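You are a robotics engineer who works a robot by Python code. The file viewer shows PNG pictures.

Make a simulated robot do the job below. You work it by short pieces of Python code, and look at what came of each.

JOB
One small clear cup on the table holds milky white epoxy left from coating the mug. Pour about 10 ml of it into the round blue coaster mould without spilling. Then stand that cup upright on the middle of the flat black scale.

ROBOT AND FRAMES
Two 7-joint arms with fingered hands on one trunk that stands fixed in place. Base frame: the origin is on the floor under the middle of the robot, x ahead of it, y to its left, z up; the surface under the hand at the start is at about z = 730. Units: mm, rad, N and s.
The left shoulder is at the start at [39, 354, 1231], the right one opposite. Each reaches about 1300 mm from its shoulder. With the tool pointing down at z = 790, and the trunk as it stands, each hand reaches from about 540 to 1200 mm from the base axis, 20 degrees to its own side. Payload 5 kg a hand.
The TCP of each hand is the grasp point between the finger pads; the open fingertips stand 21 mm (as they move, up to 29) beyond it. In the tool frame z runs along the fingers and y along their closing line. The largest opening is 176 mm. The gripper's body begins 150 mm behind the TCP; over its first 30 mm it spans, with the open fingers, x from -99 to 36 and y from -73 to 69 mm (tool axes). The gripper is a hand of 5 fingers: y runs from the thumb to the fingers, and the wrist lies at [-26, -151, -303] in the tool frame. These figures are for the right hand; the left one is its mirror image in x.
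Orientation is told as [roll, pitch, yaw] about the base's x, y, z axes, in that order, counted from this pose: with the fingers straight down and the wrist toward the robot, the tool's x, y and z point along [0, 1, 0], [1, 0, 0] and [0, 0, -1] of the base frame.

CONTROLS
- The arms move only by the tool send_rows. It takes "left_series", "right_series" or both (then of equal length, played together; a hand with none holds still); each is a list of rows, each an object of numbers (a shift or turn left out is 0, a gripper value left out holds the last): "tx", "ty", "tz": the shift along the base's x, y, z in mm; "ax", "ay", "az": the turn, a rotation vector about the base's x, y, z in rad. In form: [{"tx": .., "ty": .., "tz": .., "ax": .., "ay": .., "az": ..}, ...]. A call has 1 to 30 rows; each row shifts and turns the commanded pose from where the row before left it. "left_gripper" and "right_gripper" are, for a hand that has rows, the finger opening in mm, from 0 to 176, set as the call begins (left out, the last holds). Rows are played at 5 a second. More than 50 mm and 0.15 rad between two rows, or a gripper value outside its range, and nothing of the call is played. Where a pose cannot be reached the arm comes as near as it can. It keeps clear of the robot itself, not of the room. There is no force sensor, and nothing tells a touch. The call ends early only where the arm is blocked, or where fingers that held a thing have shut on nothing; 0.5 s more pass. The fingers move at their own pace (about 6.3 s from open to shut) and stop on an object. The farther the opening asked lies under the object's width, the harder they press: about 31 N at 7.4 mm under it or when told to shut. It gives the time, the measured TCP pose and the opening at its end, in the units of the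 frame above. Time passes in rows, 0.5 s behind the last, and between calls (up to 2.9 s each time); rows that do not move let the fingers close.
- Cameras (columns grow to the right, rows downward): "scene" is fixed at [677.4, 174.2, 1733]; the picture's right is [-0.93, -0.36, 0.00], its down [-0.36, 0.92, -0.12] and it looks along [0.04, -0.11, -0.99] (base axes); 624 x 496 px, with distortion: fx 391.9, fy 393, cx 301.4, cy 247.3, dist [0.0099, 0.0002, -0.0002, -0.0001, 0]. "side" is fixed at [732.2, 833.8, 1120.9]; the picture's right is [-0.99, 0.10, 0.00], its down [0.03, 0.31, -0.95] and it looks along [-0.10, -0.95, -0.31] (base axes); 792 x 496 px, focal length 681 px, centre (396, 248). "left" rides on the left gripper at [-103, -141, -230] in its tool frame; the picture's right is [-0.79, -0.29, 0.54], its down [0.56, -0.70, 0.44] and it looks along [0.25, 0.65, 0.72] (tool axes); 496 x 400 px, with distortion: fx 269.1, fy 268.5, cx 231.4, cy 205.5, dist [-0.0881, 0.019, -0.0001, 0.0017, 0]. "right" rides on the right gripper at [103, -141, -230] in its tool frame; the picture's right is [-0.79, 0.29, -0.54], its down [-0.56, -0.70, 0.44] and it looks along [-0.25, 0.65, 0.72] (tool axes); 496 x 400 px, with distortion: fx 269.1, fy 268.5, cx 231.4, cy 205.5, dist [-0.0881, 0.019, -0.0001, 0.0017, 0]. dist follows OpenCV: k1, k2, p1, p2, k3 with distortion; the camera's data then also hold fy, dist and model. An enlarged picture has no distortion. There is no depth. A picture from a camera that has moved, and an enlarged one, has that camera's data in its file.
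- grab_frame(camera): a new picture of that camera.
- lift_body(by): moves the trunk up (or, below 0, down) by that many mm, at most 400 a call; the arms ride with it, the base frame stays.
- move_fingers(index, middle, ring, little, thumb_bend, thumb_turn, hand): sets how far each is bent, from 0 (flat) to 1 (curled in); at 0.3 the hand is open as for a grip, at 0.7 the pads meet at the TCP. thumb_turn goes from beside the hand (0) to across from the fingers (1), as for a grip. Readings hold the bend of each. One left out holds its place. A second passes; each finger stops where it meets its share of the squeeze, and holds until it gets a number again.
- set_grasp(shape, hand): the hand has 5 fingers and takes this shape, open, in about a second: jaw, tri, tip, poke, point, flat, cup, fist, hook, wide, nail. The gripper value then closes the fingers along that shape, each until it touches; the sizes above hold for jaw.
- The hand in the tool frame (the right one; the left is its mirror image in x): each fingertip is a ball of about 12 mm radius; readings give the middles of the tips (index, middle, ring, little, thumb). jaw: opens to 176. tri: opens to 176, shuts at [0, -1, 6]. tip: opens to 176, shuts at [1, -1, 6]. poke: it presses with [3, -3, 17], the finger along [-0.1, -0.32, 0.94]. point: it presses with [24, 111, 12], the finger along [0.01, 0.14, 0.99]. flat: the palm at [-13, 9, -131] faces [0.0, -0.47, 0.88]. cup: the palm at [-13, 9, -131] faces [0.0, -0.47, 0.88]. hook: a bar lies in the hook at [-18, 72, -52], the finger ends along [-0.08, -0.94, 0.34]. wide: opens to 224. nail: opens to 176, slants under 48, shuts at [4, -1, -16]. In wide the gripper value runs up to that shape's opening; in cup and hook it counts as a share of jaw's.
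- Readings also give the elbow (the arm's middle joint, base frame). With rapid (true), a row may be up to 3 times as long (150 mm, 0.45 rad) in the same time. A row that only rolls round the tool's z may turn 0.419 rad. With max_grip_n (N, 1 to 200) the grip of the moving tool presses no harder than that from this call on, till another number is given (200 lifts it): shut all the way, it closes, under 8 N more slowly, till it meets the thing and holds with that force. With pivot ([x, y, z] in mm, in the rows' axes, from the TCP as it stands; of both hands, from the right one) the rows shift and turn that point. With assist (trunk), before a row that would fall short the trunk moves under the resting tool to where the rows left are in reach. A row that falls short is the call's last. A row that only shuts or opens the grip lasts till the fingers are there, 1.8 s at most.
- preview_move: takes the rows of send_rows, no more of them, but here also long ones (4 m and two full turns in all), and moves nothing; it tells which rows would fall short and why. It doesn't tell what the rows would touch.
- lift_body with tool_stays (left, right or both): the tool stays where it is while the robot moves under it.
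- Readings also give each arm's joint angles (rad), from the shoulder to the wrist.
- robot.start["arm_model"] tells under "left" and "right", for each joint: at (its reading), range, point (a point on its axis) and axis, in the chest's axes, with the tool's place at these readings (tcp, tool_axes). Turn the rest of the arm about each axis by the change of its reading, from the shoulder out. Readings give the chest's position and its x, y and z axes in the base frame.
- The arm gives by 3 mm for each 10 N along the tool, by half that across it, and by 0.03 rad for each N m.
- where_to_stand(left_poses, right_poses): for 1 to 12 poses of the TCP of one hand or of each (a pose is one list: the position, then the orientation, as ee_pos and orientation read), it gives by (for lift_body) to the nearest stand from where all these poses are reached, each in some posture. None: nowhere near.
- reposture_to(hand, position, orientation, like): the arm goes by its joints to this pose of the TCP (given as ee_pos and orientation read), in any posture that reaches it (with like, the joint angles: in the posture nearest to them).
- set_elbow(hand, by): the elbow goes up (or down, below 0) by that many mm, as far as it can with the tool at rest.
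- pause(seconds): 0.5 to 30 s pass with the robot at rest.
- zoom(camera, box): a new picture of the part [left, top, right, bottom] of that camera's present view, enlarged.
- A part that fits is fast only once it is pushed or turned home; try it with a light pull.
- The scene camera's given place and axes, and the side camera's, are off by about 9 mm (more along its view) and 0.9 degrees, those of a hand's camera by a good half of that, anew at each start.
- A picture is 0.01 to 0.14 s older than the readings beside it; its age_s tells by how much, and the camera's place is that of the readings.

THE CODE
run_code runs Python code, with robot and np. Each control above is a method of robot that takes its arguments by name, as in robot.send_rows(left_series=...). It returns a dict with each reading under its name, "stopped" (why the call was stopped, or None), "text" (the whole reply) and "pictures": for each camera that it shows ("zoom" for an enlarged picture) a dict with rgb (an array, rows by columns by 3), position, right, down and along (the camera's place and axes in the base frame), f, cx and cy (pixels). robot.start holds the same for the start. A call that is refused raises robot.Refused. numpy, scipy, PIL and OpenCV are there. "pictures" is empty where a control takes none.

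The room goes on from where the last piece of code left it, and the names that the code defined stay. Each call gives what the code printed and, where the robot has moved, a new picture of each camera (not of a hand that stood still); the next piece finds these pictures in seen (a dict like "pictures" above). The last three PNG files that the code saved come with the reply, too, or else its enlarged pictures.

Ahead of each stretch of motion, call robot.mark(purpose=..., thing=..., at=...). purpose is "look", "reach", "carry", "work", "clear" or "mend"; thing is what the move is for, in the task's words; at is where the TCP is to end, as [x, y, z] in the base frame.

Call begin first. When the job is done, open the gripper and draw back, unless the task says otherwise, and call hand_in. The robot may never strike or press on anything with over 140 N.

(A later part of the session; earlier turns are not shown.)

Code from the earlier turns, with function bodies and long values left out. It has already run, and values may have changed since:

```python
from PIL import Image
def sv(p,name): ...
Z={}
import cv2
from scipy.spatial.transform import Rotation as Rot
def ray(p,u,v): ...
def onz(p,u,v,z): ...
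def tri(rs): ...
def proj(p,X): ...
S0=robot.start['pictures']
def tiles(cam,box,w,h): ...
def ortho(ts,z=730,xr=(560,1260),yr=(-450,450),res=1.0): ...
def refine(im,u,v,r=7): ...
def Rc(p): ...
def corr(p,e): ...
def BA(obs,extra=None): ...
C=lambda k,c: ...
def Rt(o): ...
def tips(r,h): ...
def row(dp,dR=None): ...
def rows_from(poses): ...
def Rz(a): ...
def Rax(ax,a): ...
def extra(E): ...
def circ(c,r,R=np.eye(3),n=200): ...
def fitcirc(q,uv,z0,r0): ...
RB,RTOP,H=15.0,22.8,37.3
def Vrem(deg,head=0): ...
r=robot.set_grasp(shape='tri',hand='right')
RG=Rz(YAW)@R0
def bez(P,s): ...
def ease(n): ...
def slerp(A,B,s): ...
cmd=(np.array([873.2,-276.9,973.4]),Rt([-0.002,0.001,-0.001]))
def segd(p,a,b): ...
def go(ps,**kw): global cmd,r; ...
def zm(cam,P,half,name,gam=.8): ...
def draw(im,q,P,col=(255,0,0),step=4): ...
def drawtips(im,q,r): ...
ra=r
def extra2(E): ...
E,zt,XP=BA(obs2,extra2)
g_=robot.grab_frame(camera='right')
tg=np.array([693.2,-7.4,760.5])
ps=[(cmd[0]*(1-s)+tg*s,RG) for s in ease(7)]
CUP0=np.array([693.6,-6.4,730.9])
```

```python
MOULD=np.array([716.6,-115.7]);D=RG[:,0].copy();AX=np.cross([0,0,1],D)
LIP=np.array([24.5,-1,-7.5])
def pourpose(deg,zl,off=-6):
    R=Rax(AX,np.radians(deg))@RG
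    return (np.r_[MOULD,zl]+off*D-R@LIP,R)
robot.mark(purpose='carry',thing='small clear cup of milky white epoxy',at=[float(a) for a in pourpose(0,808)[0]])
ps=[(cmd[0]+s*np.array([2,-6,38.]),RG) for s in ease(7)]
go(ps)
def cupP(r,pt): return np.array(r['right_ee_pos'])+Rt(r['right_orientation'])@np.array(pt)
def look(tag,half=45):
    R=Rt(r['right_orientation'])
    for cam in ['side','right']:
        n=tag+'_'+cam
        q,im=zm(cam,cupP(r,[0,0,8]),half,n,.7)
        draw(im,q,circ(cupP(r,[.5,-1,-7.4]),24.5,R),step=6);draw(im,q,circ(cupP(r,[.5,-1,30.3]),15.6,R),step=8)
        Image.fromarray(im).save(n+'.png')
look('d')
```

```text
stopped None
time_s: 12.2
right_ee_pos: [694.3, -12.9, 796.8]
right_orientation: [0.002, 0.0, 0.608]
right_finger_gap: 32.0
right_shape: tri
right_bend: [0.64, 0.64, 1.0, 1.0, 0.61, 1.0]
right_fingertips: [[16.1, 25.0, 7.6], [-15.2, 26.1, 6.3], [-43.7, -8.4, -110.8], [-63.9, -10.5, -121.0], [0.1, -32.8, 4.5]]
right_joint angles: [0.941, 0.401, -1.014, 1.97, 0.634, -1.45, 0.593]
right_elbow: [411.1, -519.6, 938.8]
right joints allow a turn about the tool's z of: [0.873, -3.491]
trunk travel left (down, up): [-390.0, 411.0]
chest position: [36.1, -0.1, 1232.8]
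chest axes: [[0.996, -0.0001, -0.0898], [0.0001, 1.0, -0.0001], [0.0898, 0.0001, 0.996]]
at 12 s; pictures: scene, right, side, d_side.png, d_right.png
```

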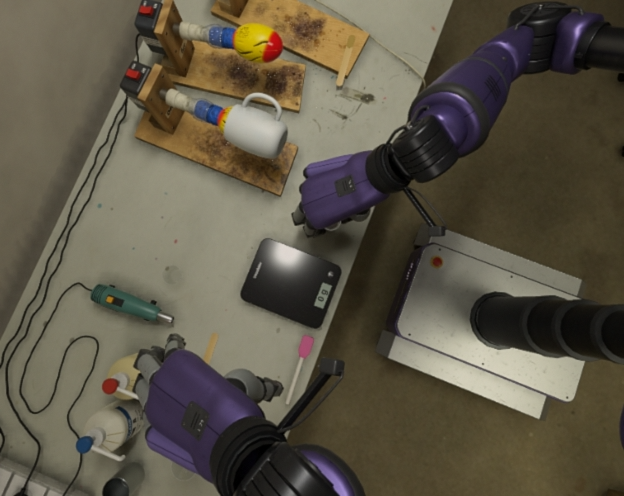

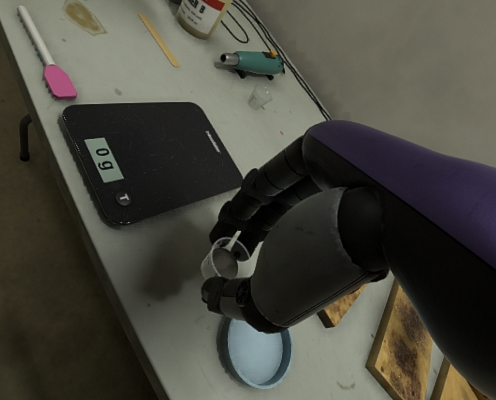

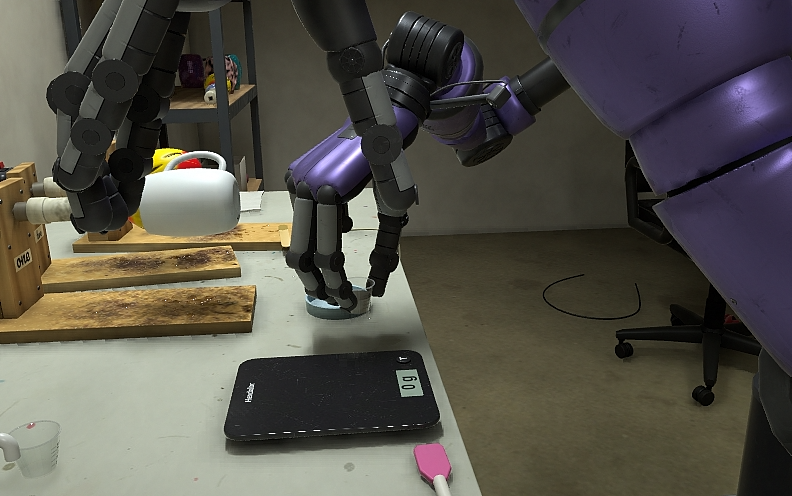

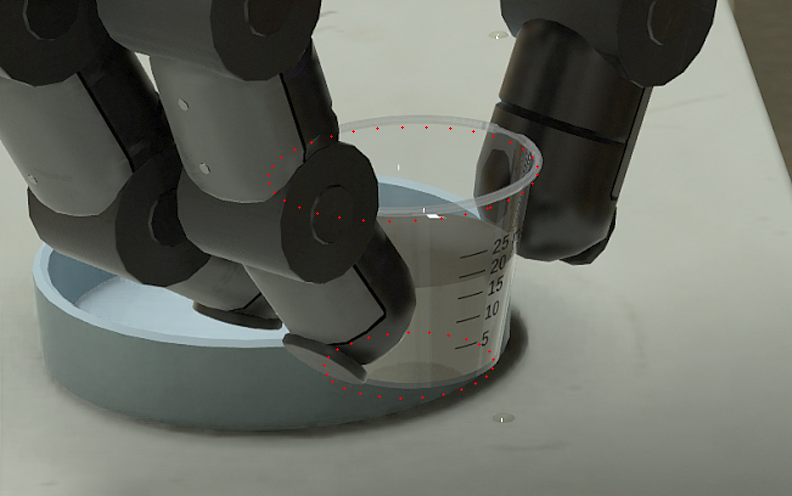

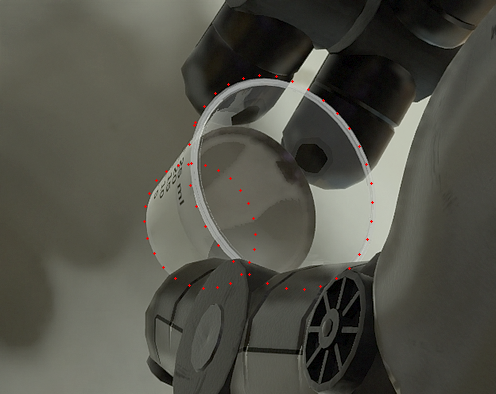

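```python
def zl(deg): return float(np.interp(deg,[0,33,42,55,65],[806,788,782,776,774]))
lip0=cmd[0]+cmd[1]@LIP;lip1=np.r_[MOULD,0]-6*D
def ss(t): t=np.clip(t,0,1);return t*t*(3-2*t)
ps=[]
for i in range(21):
    a=33*ss((i-7)/13);R=Rax(AX,np.radians(a))@RG
    l=lip0+(lip1-lip0)*ss(i/13);l[2]=zl(a)+(lip0[2]-806)*(1-ss(i/13))
    ps.append((l-R@LIP,R))
full=ps+[pourpose(a,zl(a)) for a in (40,47,54,60,65)]
pv=robot.preview_move(right_series=rows_from(full))['text'];print(pv)
for p,R in full[::2]:
    corners=[p+R@np.array(c) for c in [(-30,95,-60),(-30,90,-130),(-101,75,-130),(-101,75,-60),(42,90,-130)]]
    print(p,'maxx',round(max(c[0] for c in corners)),'lowest',round(min((p+R@np.array([16,-1,30.3]))[2],(p+R@np.array([16,25,7.6]))[2]-15),1),'cam',p+R@np.array([103,-141,-230]))
```

```text
every row is in reach
right fingertips at the last pose, as now bent (base frame): [[749.0, -118.0, 775.0], [758.0, -129.0, 803.0], [675.0, -71.0, 879.0], [673.0, -72.0, 902.0], [705.0, -156.0, 790.0]]
[695.2 -13.4 798.5] maxx 815 lowest 768.2 cam [ 520.621   -9.902 1028.5  ]
[697.731 -21.474 798.5  ] maxx 817 lowest 768.2 cam [ 523.152  -17.976 1028.5  ]
[704.166 -42.006 798.5  ] maxx 824 lowest 768.2 cam [ 529.587  -38.508 1028.5  ]
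[712.77  -69.459 798.5  ] maxx 832 lowest 768.2 cam [ 538.191  -65.961 1028.5  ]
[721.849 -98.355 798.435] maxx 841 lowest 768.0 cam [ 545.993  -93.033 1027.425]
[ 729.837 -123.398  797.995] maxx 846 lowest 766.5 cam [ 545.176 -105.501 1019.287]
[ 734.804 -138.776  797.324] maxx 847 lowest 764.5 cam [ 536.366 -101.203 1003.723]
[ 735.553 -141.024  796.58 ] maxx 841 lowest 762.8 cam [522.353 -82.369 982.31 ]
[ 735.394 -140.798  795.864] maxx 834 lowest 761.6 cam [509.695 -64.292 958.949]
[ 735.128 -140.417  795.292] maxx 829 lowest 761.1 cam [501.191 -52.147 939.763]
[ 734.989 -140.219  795.054] maxx 826 lowest 760.9 cam [498.091 -47.72  931.85 ]
[ 733.591 -138.222  792.495] maxx 809 lowest 760.1 cam [481.317 -23.763 874.026]
[ 731.612 -135.396  792.468] maxx 792 lowest 759.8 cam [472.324 -10.921 818.267]
at 12 s; pictures: scene, side
```

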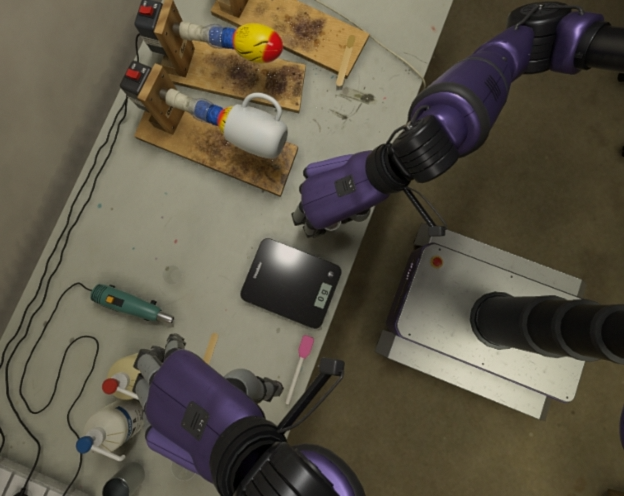

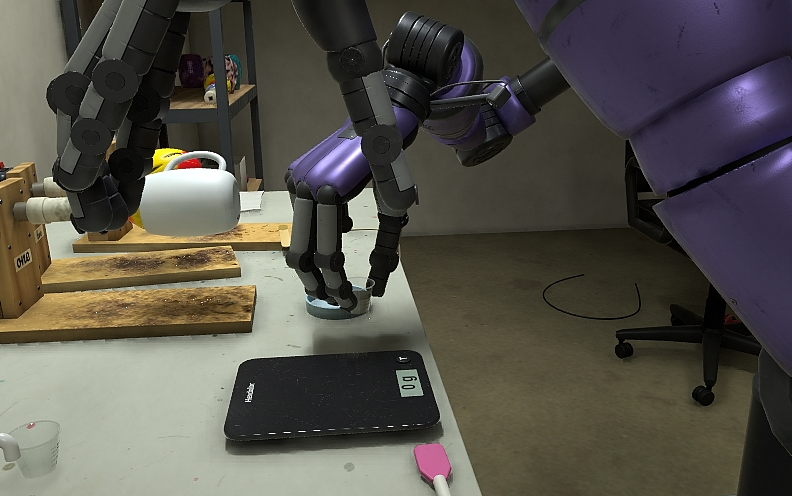

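```python
q,im=zm('scene',[800,-60,900],120,'e_scene',.7)
for zc,col in [(900,(255,0,0))]:
    for x in (800,820,850): draw(im,q,np.array([[x,y,zc] for y in np.arange(-200,80,5)]),col,1)
Image.fromarray(im).save('e_scene.png')
q,im=zm('side',[800,-60,880],110,'e_side',.7)
for x in (800,820): draw(im,q,np.array([[x,-45,z] for z in np.arange(800,980,5)]),(255,0,0),1)
draw(im,q,np.array([[850,-124,z] for z in np.arange(800,980,5)]),(0,255,0),1)
Image.fromarray(im).save('e_side.png')
```

```text
at 12 s; pictures: e_scene.png, e_side.png
```

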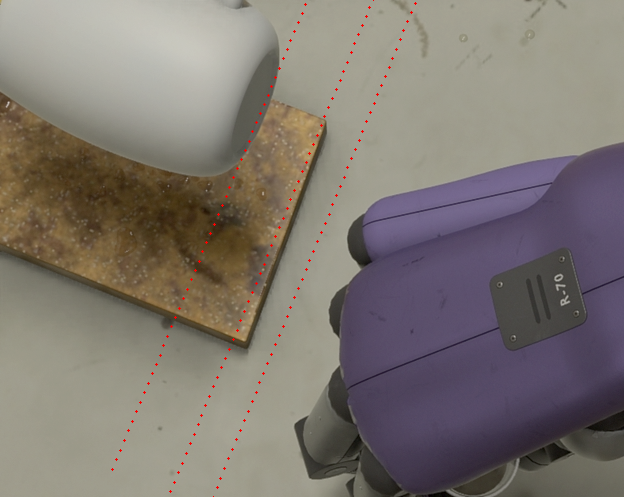

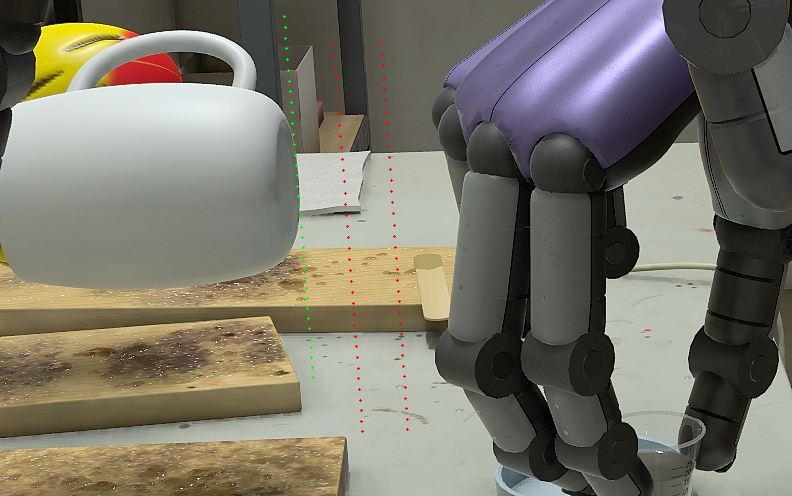

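```python
ps=[]
for i in range(21):
    a=33*ss((i-5)/15);R=Rax(AX,np.radians(a))@RG
    l=lip0+(lip1-lip0)*ss(i/14);l[2]=zl(a)+(lip0[2]-806)*(1-ss(i/14))
    ps.append((l-R@LIP,R))
robot.mark(purpose='carry',thing='small clear cup of milky white epoxy',at=[float(a) for a in ps[-1][0]])
go(ps)
def tilt(r): return np.degrees(np.arccos(-Rt(r['right_orientation'])[2,2]))
print('tilt',tilt(r),'lip',cupP(r,LIP))
look('f',55)
```

```text
stopped None
time_s: 16.4
right_ee_pos: [732.8, -140.0, 793.0]
right_orientation: [-0.574, 0.007, 0.612]
right_finger_gap: 32.0
right_shape: tri
right_bend: [0.64, 0.64, 1.0, 1.0, 0.61, 1.0]
right_fingertips: [[16.1, 25.0, 7.6], [-15.2, 26.1, 6.3], [-43.7, -8.4, -110.8], [-63.9, -10.5, -121.0], [0.1, -32.8, 4.5]]
right_joint angles: [1.014, 0.473, -1.234, 2.063, 0.237, -1.648, 0.464]
right_elbow: [415.0, -549.2, 967.4]
right joints allow a turn about the tool's z of: [1.92, -3.84]
trunk travel left (down, up): [-390.0, 411.0]
chest position: [36.2, -0.2, 1232.9]
chest axes: [[0.996, 0.0, -0.0898], [0.0, 1.0, 0.0], [0.0898, 0.0, 0.996]]
tilt 32.88994824521636 lip [ 717.782 -120.43   786.002]
at 18 s; pictures: scene, right, side, f_side.png, f_right.png
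```

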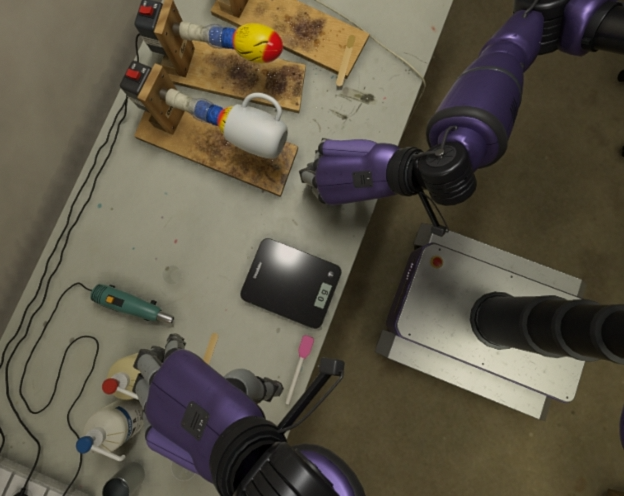

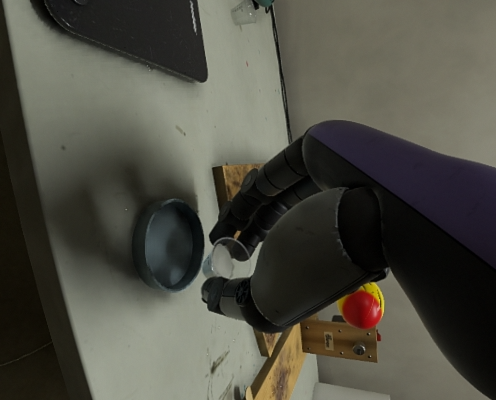

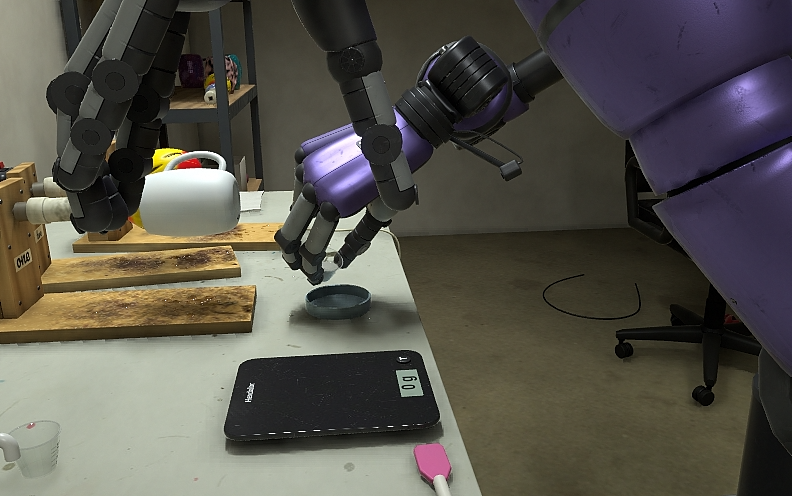

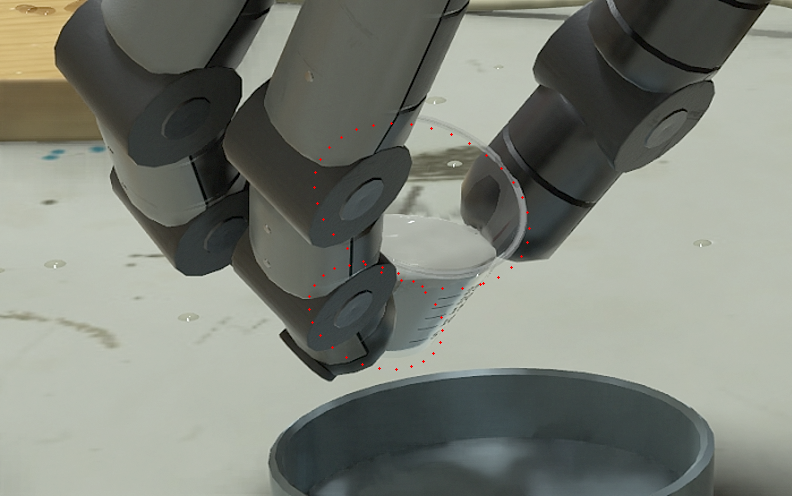

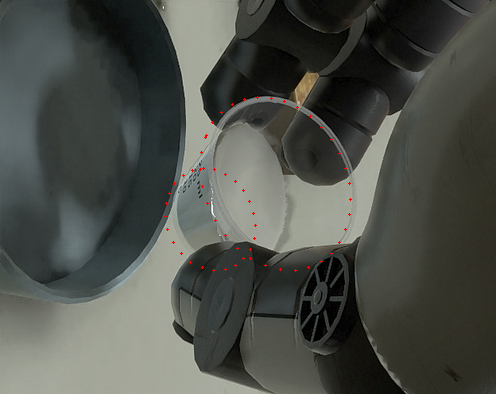

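```python
def warp(src,dst):
    h,w=dst['rgb'].shape[:2];U,V=np.meshgrid(np.arange(w),np.arange(h))
    mu=((U+.5-dst['cx'])/dst['f']*src['f']+src['cx']-.5).astype('float32');mv=((V+.5-dst['cy'])/dst['f']*src['f']+src['cy']-.5).astype('float32')
    return cv2.remap(np.array(src['rgb'],'uint8'),mu,mv,cv2.INTER_LINEAR)
HB=[185,225,265,290]
Z['f_h']=robot.zoom(camera='right',box=HB)['pictures']['zoom']
G=lambda a:(255*(np.array(a)/255.)**.7).astype('uint8')
a=G(warp(Z['d_right'],Z['f_h']));b=G(Z['f_h']['rgb']);c=G(warp(Z['c_right'],Z['f_h']))
e=cv2.Canny(cv2.cvtColor(a,cv2.COLOR_RGB2GRAY),25,60)>0
b2=b.copy();b2[e]=(255,0,0)
Image.fromarray(np.vstack([np.hstack([c,a]),np.hstack([b,b2])])).save('cmp.png')
# settled tool pose from the hand camera's reported pose
RCT=Rt(robot.start['right_orientation']).T@Rc(S0['right']);PCT=Rt(robot.start['right_orientation']).T@(S0['right']['position']-np.array(robot.start['right_ee_pos']))
def settled():
    p=robot.grab_frame(camera='right')['pictures']['right']
    R=Rot.from_matrix(Rc(p)@RCT.T).as_matrix();return p['position']-R@PCT,R
p,R=settled();print(PCT,p,cmd[0],np.degrees(np.arccos(-R[2,2])),p+R@LIP)
```

```text
[ 104.103 -141.833 -228.067] [ 733.997 -139.962  795.966] [ 734.989 -140.219  795.054] 32.919928716459864 [ 719.007 -120.379  788.945]
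at 19 s; pictures: cmp.png
```

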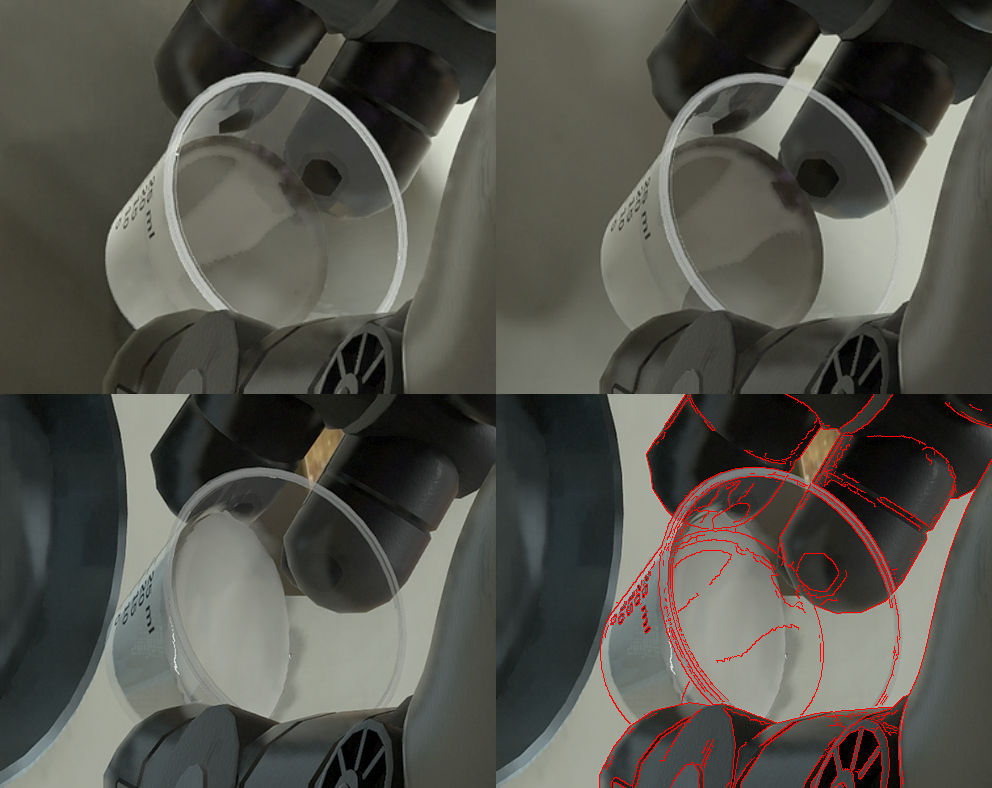

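```python
robot.mark(purpose='work',thing='pour epoxy into the round blue coaster mould',at=[float(a) for a in pourpose(55,zl(55))[0]])
ps=[cmd]+[pourpose(a,zl(a)) for a in 33+17*ease(16)[1:]]
go(ps)
print('tilt',tilt(r),'lip',cupP(r,LIP))
SB=[285,240,385,325]
def snap(tag):
    Z[tag+'_s']=robot.zoom(camera='side',box=SB)['pictures']['zoom']
    Z[tag+'_h']=robot.zoom(camera='right',box=HB)['pictures']['zoom']
    Z[tag+'_w']=robot.zoom(camera='right',box=[115,185,255,300])['pictures']['zoom']
    Image.fromarray(G(Z[tag+'_s']['rgb'])).save(tag+'_s.png')
    Image.fromarray(np.hstack([G(Z[tag+'_w']['rgb']),G(Z[tag+'_h']['rgb'])])).save(tag+'_h.png')
snap('g')
```

```text
stopped None
time_s: 22.5
right_ee_pos: [731.2, -136.6, 791.8]
right_orientation: [-0.87, -0.004, 0.614]
right_finger_gap: 31.1
right_shape: tri
right_bend: [0.64, 0.64, 1.0, 1.0, 0.62, 1.0]
right_fingertips: [[16.2, 26.2, 7.1], [-15.2, 26.1, 6.3], [-42.7, -9.1, -111.8], [-64.9, -10.8, -121.8], [-0.6, -32.6, 4.5]]
right_joint angles: [1.049, 0.384, -1.438, 2.028, -0.037, -1.791, 0.436]
right_elbow: [433.9, -509.5, 967.7]
right joints allow a turn about the tool's z of: [1.92, -3.491]
trunk travel left (down, up): [-390.0, 411.0]
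chest position: [36.0, -0.8, 1232.5]
chest axes: [[0.996, 0.0, -0.0896], [0.0, 1.0, -0.0001], [0.0896, 0.0001, 0.996]]
tilt 49.84771487570376 lip [ 718.023 -119.546  777.906]
at 23 s; pictures: scene, right, side, g_s.png, g_h.png
```

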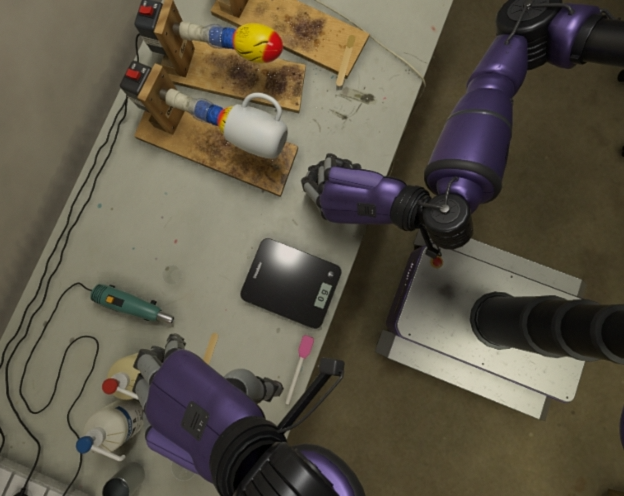

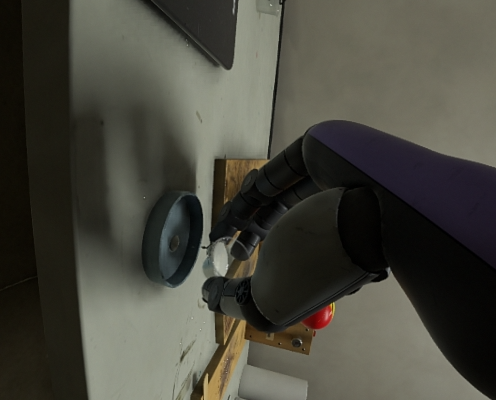

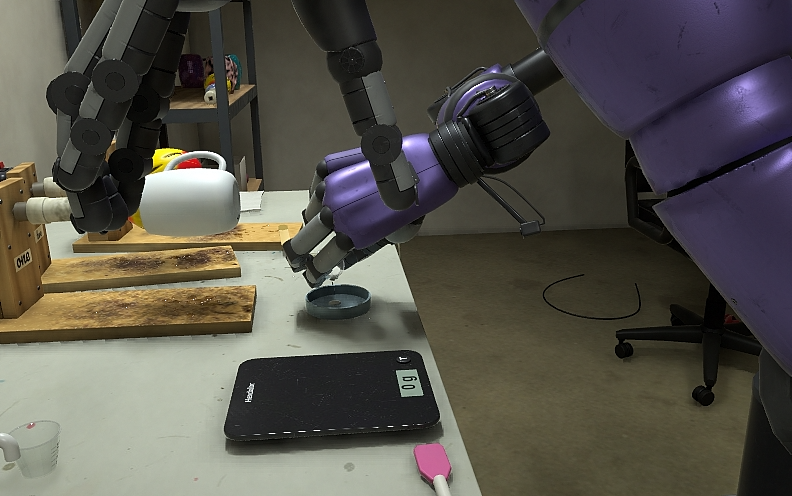

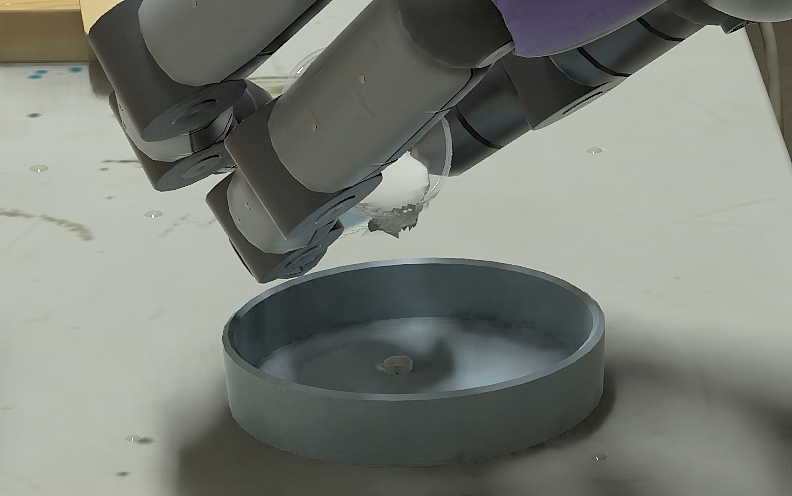

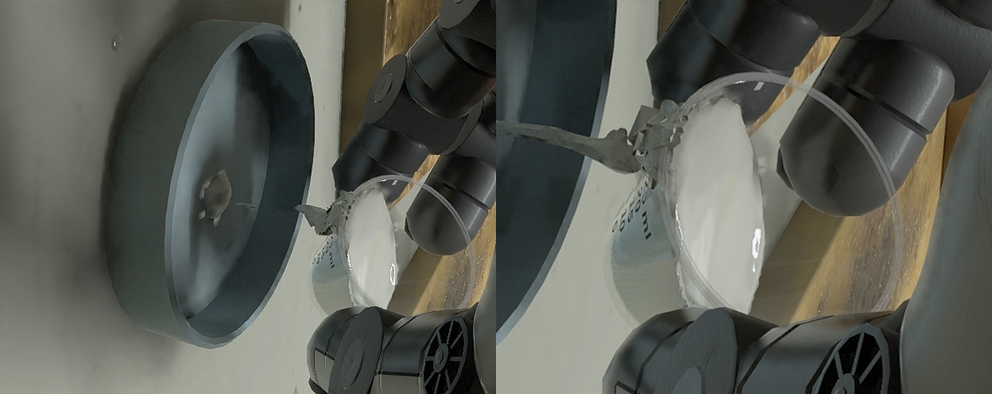

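```python
def toolcam(z):
    q=dict(z);q['position']=np.array([103.,-141,-230]);q['right'],q['down'],q['along']=RCT.T
    return corr(q,E['right'])
CUPT=np.array([.5,-1,-7.6]);CUPR=np.eye(3)
def level_contour(Rtool,head):
    up=CUPR.T@(Rtool.T@np.array([0,0,1.]))
    t=np.linspace(0,2*np.pi,180);e=np.c_[np.cos(t),np.sin(t),0*t]
    top=RTOP*e;bot=RB*e+[0,0,H];lev=(top@up).min()+head
    s=(lev-top@up)/((bot-top)@up);ok=(s>=0)&(s<=1)
    return CUPT+(top+(bot-top)*s[:,None])[ok]@CUPR.T
def Rtool_of(z): return Rot.from_matrix(Rc(z)@RCT.T).as_matrix()
def big(z,heads,k=2):
    q=toolcam(z);im=cv2.resize(G(z['rgb']),None,fx=k,fy=k,interpolation=cv2.INTER_CUBIC)
    def dr(P,col,st=3):
        for u,v in proj(q,P)[::st]: cv2.circle(im,(int(u*k),int(v*k)),1,col,-1)
    dr(circ(CUPT+CUPR@[0,0,.3],23.7,CUPR),(255,255,0));dr(circ(CUPT+CUPR@[0,0,H],15.3,CUPR),(255,255,0),5)
    for h,col in zip(heads,[(255,0,0),(0,200,0),(0,0,255),(255,0,255)]): dr(level_contour(Rtool_of(z),h),col,2)
    return im
from scipy.optimize import brentq
h33=brentq(lambda h:Vrem(33,h)-18.7,-10,5);print(h33)
Image.fromarray(big(Z['f_h'],[h33])).save('l1.png')
Image.fromarray(big(Z['g_h'],[0,2,4,6])).save('l2.png')
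print([Vrem(50,h) for h in (0,2,4,6)])
zd=dict(Z['d_right']);zd.update(rgb=warp(Z['d_right'],Z['f_h']),f=Z['f_h']['f'],cx=Z['f_h']['cx'],cy=Z['f_h']['cy']);Z['d_h']=zd
Image.fromarray(big(zd,[20.2-H])).save('l0.png')
```

```text
-2.6208279359353988
[np.float64(11.03690625), np.float64(14.053062500000001), np.float64(17.22590625), np.float64(20.4101875)]
at 23 s; pictures: l1.png, l2.png, l0.png
```

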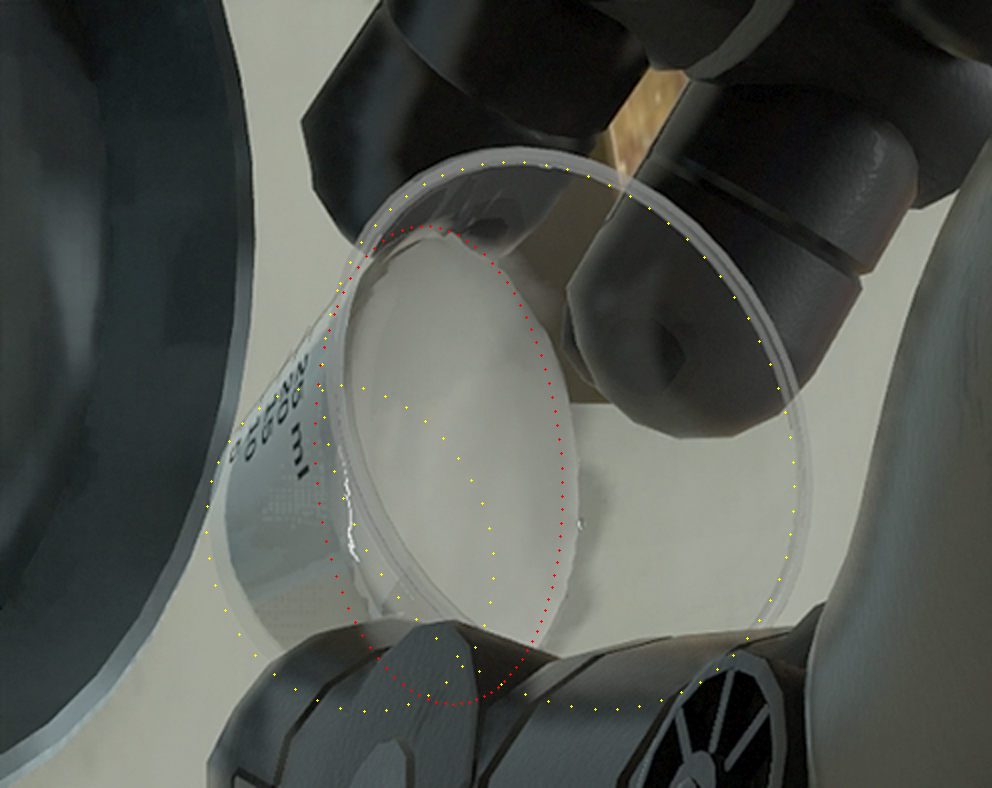

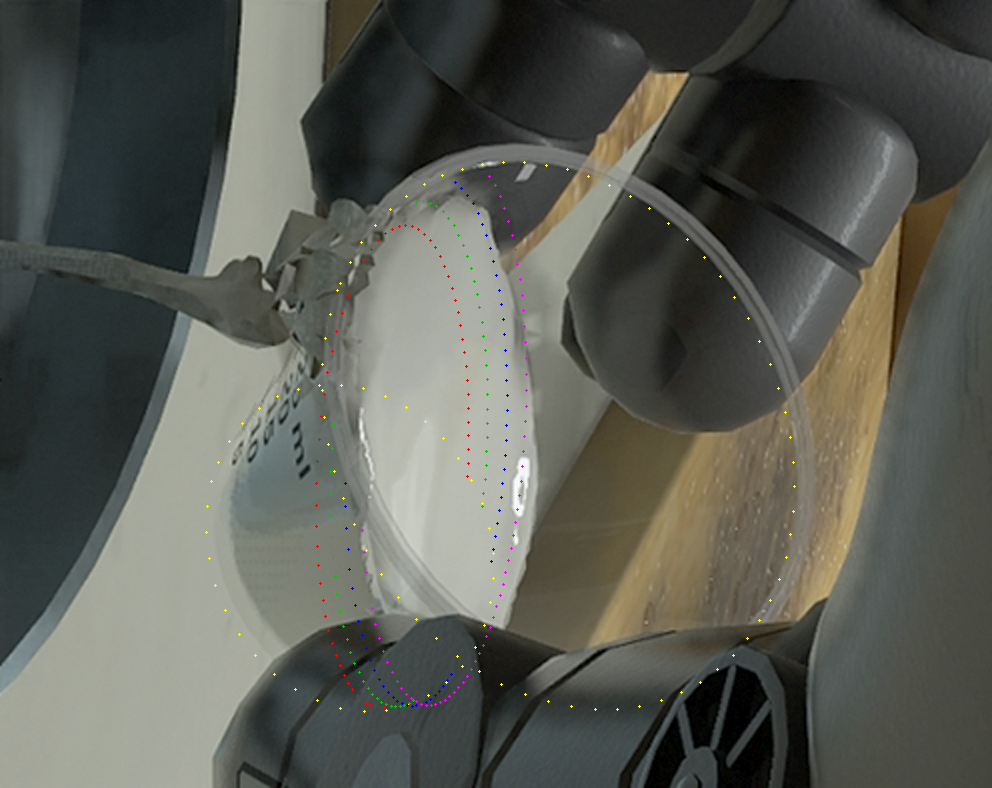

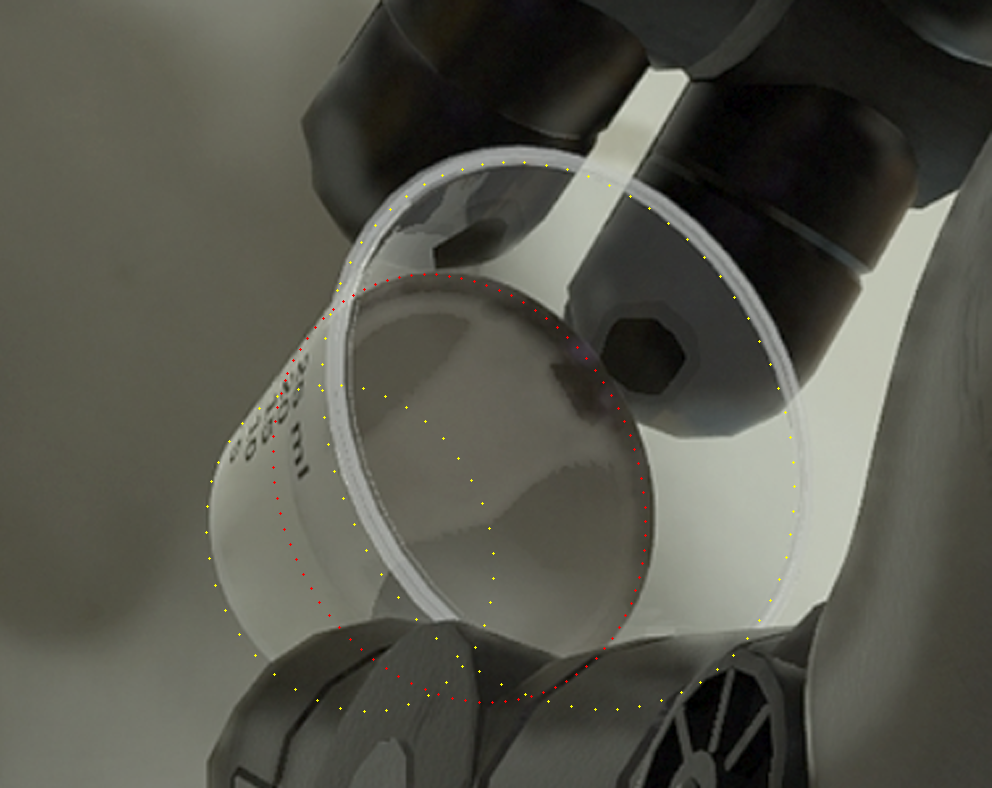

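```python
qh=toolcam(Z['f_h']);dist=(CUPT-qh['position'])@qh['along']
CUPT=CUPT+(4.3*qh['right']-2.2*qh['down'])*dist/qh['f'];print(CUPT)
ps=[cmd]+[pourpose(a,zl(a)) for a in 50+5*ease(8)[1:]]
go(ps)
print('tilt',tilt(r),'lip',cupP(r,LIP))
snap('h')
def heads(deg,vs): return [brentq(lambda h:Vrem(deg,h)-v,-40,15) for v in vs]
def lv(tag,vs=(8.7,12,15,18.7)):
    z=Z[tag+'_h'];deg=np.degrees(np.arccos(-Rtool_of(z)[2,2]));hs=heads(deg,vs);print('deg',deg,'heads',np.round(hs,2))
    Image.fromarray(big(z,hs)).save(tag+'_l.png')
lv('h')
```

```text
[ 0.126 -0.534 -8.159]
stopped None
time_s: 27.0
right_ee_pos: [730.8, -135.6, 792.3]
right_orientation: [-0.953, 0.003, 0.61]
right_finger_gap: 31.1
right_shape: tri
right_bend: [0.64, 0.64, 1.0, 1.0, 0.62, 1.0]
right_fingertips: [[16.2, 26.2, 7.1], [-15.2, 26.1, 6.3], [-42.7, -9.1, -111.8], [-64.9, -10.8, -121.8], [-0.6, -32.6, 4.5]]
right_joint angles: [1.056, 0.354, -1.489, 2.004, -0.099, -1.831, 0.415]
right_elbow: [442.8, -490.4, 965.4]
right joints allow a turn about the tool's z of: [1.92, -3.316]
trunk travel left (down, up): [-390.0, 411.0]
chest position: [35.9, -0.9, 1232.4]
chest axes: [[0.996, 0.0, -0.0896], [0.0, 1.0, 0.0], [0.0896, 0.0, 0.996]]
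tilt 54.60306108709155 lip [ 718.31  -119.557  776.676]
deg 54.678648682945784 heads [0.41 2.73 4.7  7.05]
at 28 s; pictures: scene, right, side, h_s.png, h_h.png, h_l.png
```

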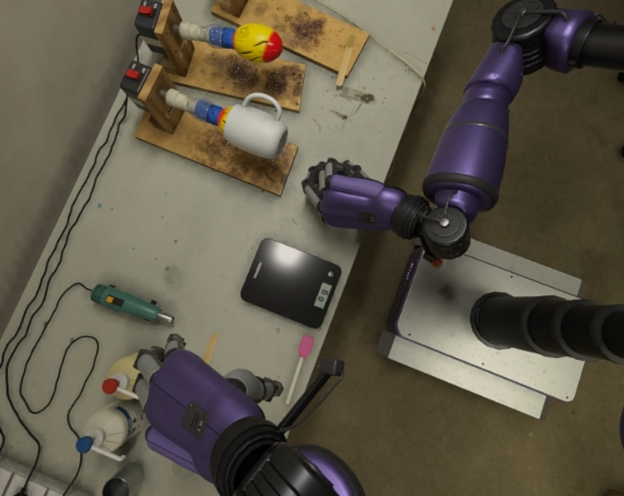

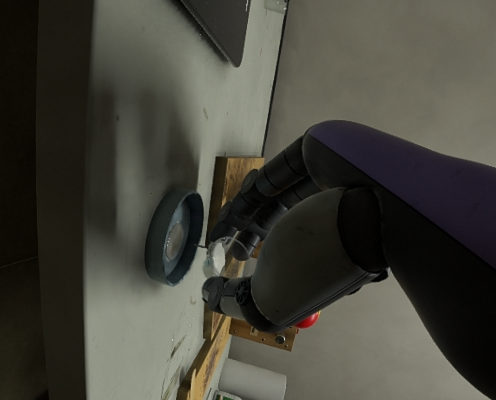

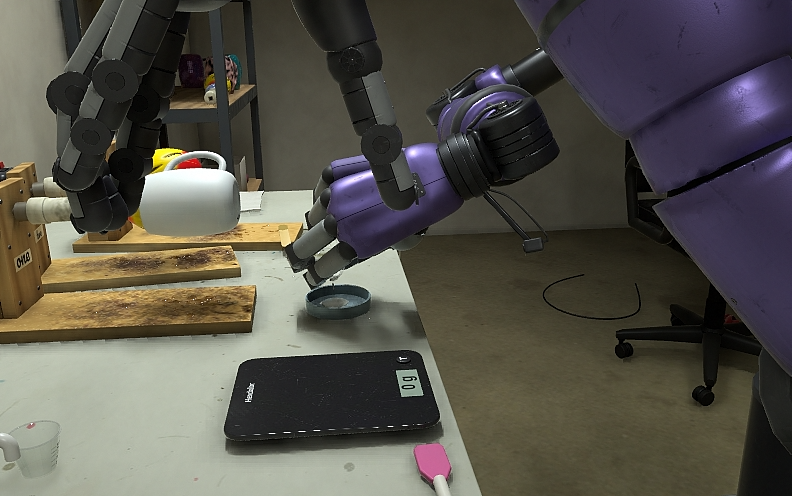

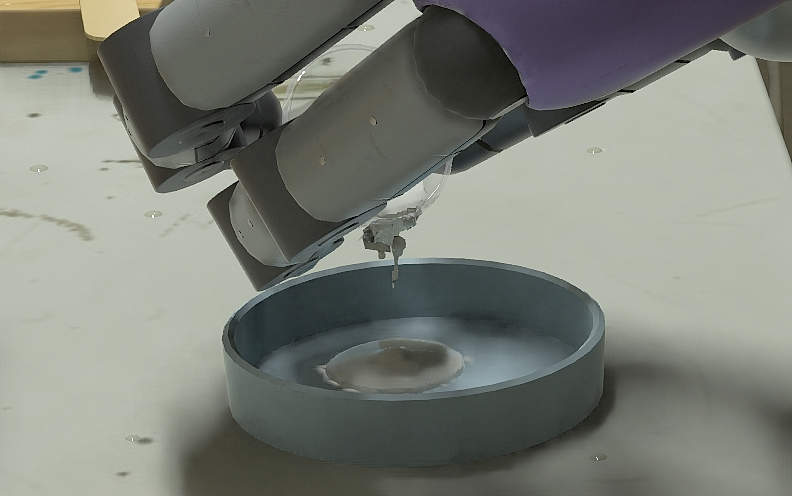

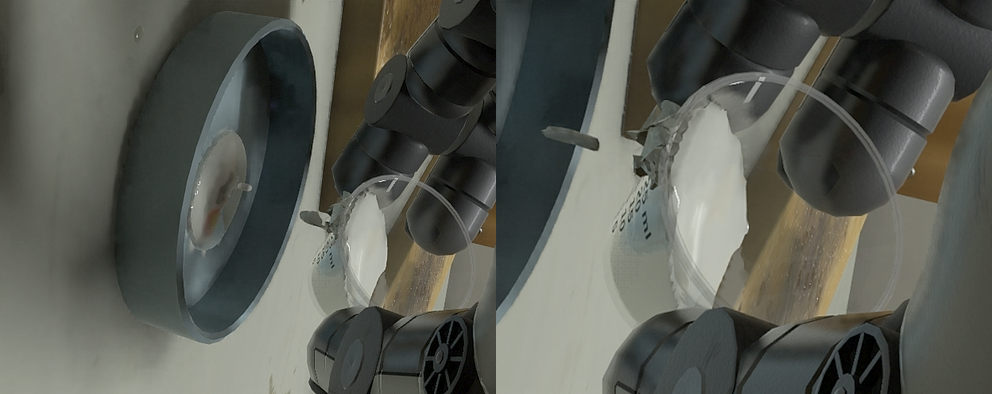

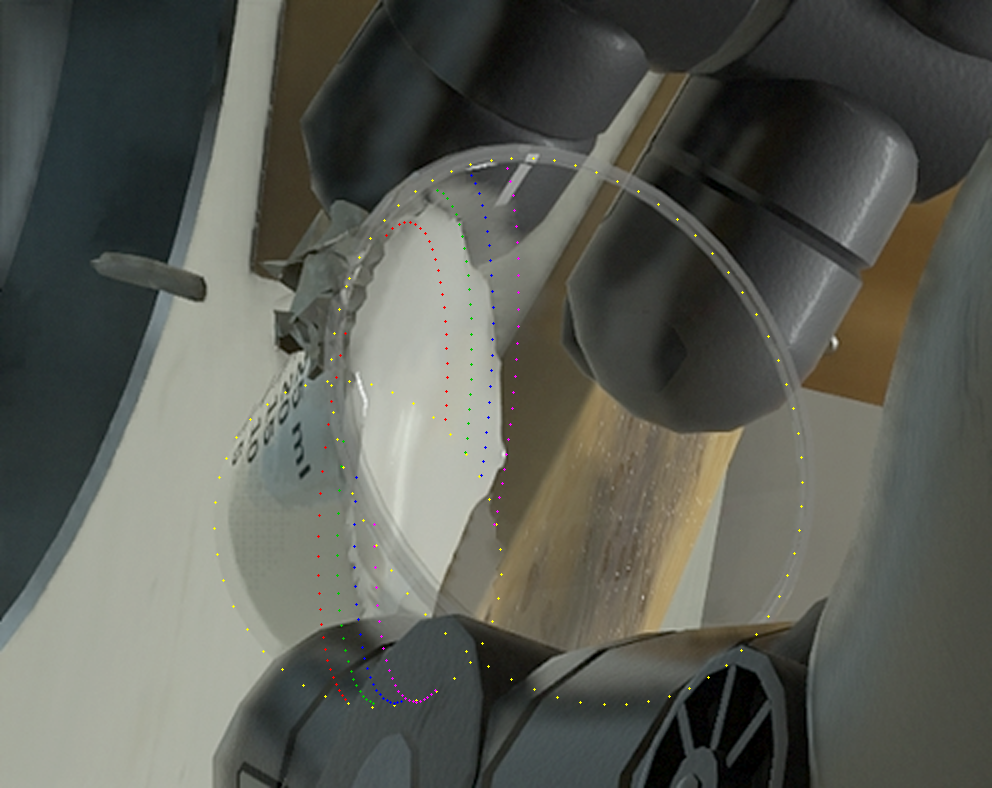

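```python
ps=[cmd]+[pourpose(a,zl(a)) for a in 55+6*ease(9)[1:]]
go(ps)
print('tilt',tilt(r),'lip',cupP(r,LIP))
snap('i');lv('i',(8.7,12,15))
```

```text
stopped None
time_s: 30.9
right_ee_pos: [729.1, -133.2, 792.3]
right_orientation: [-1.062, -0.003, 0.611]
right_finger_gap: 31.1
right_shape: tri
right_bend: [0.64, 0.64, 1.0, 1.0, 0.62, 1.0]
right_fingertips: [[16.2, 26.2, 7.1], [-15.2, 26.1, 6.3], [-42.7, -9.1, -111.8], [-64.9, -10.8, -121.8], [-0.6, -32.6, 4.5]]
right_joint angles: [1.063, 0.321, -1.56, 1.97, -0.192, -1.874, 0.396]
right_elbow: [441.7, -478.9, 963.2]
right joints allow a turn about the tool's z of: [1.92, -3.142]
trunk travel left (down, up): [-390.0, 411.0]
chest position: [35.8, -0.9, 1232.4]
chest axes: [[0.996, 0.0, -0.0895], [0.0, 1.0, 0.0], [0.0895, 0.0, 0.996]]
tilt 60.84826165553476 lip [ 717.72  -118.603  774.554]
deg 60.9517109785884 heads [3.06 5.41 7.43]
at 32 s; pictures: scene, right, side, i_s.png, i_h.png, i_l.png
```

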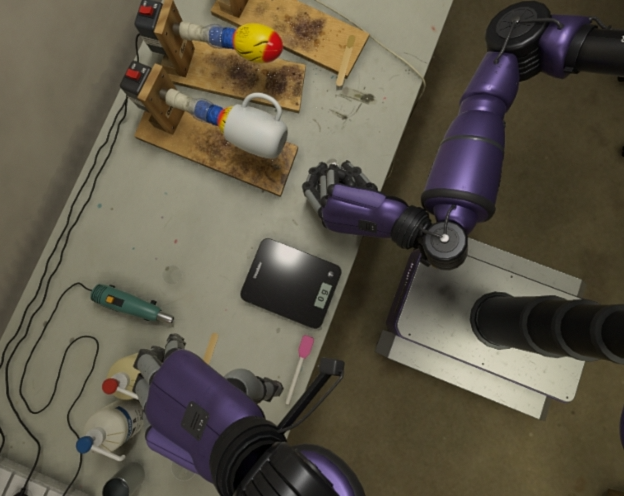

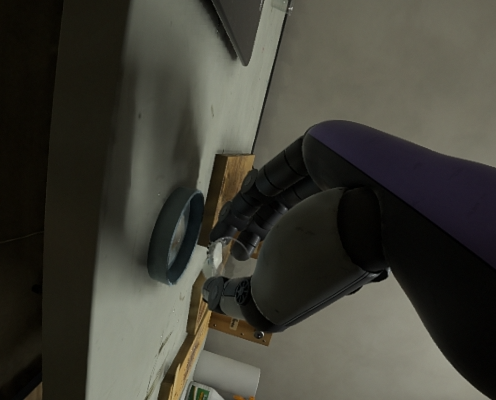

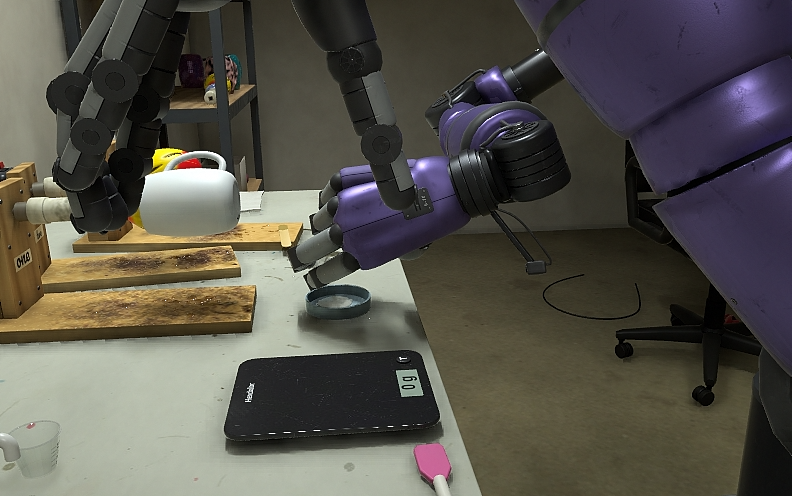

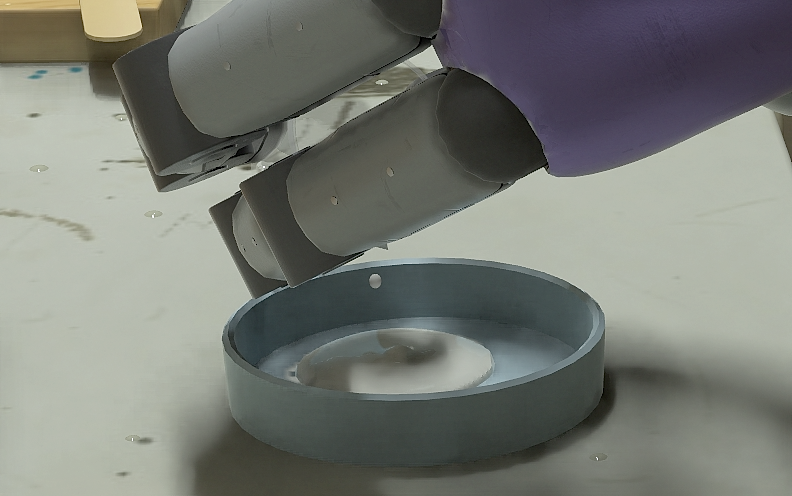

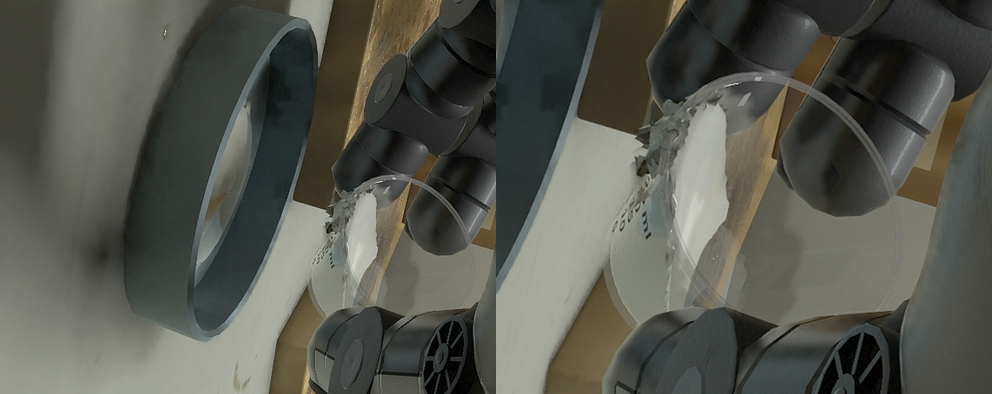

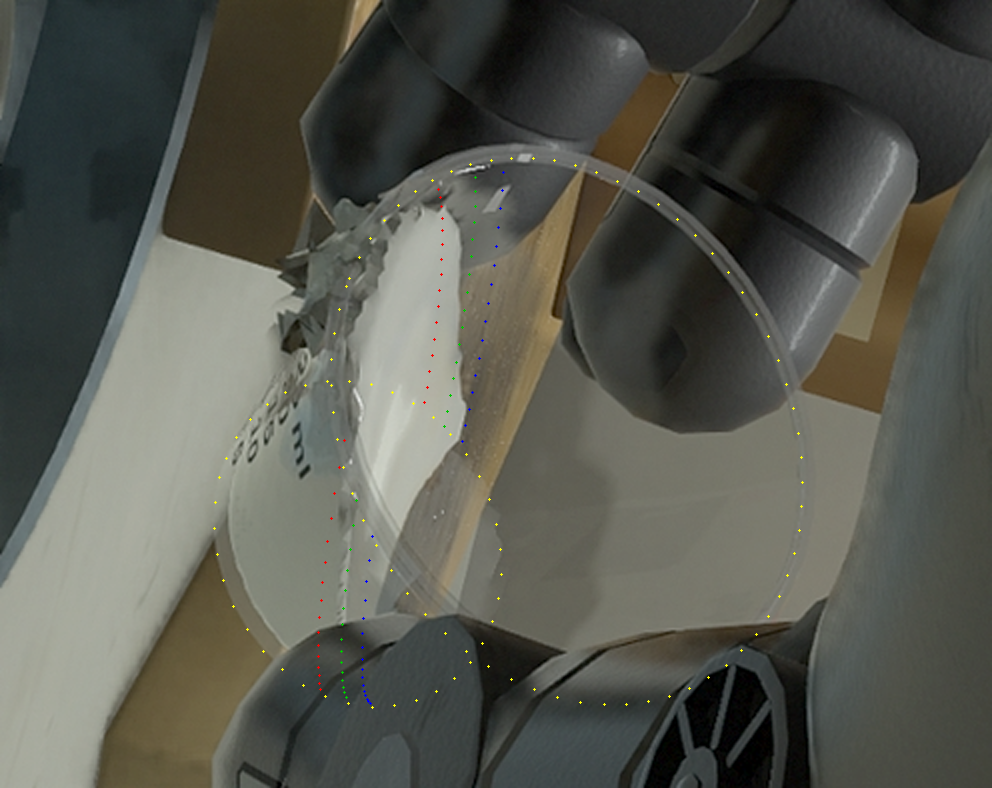

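```python
ps=[cmd]+[pourpose(a,zl(a)) for a in 61+4*ease(6)[1:]]
go(ps)
print('tilt',tilt(r),'lip',cupP(r,LIP))
snap('j');lv('j',(6,9,12))
```

```text
stopped None
time_s: 33.1
right_ee_pos: [729.2, -132.9, 793.3]
right_orientation: [-1.136, -0.002, 0.614]
right_finger_gap: 31.1
right_shape: tri
right_bend: [0.64, 0.64, 1.0, 1.0, 0.62, 1.0]
right_fingertips: [[16.2, 26.2, 7.1], [-15.2, 26.1, 6.3], [-42.7, -9.1, -111.8], [-64.9, -10.8, -121.8], [-0.6, -32.6, 4.5]]
right_joint angles: [1.068, 0.298, -1.606, 1.946, -0.246, -1.901, 0.379]
right_elbow: [447.7, -467.6, 963.4]
right joints allow a turn about the tool's z of: [1.92, -2.967]
trunk travel left (down, up): [-390.0, 411.0]
chest position: [36.0, -0.8, 1232.4]
chest axes: [[0.996, 0.0, -0.0896], [0.0, 1.0, -0.0001], [0.0896, 0.0001, 0.996]]
tilt 65.08805874762363 lip [ 718.549 -119.459  774.237]
deg 65.22209017815653 heads [2.65 5.01 7.17]
at 34 s; pictures: scene, right, side, j_s.png, j_h.png, j_l.png
```

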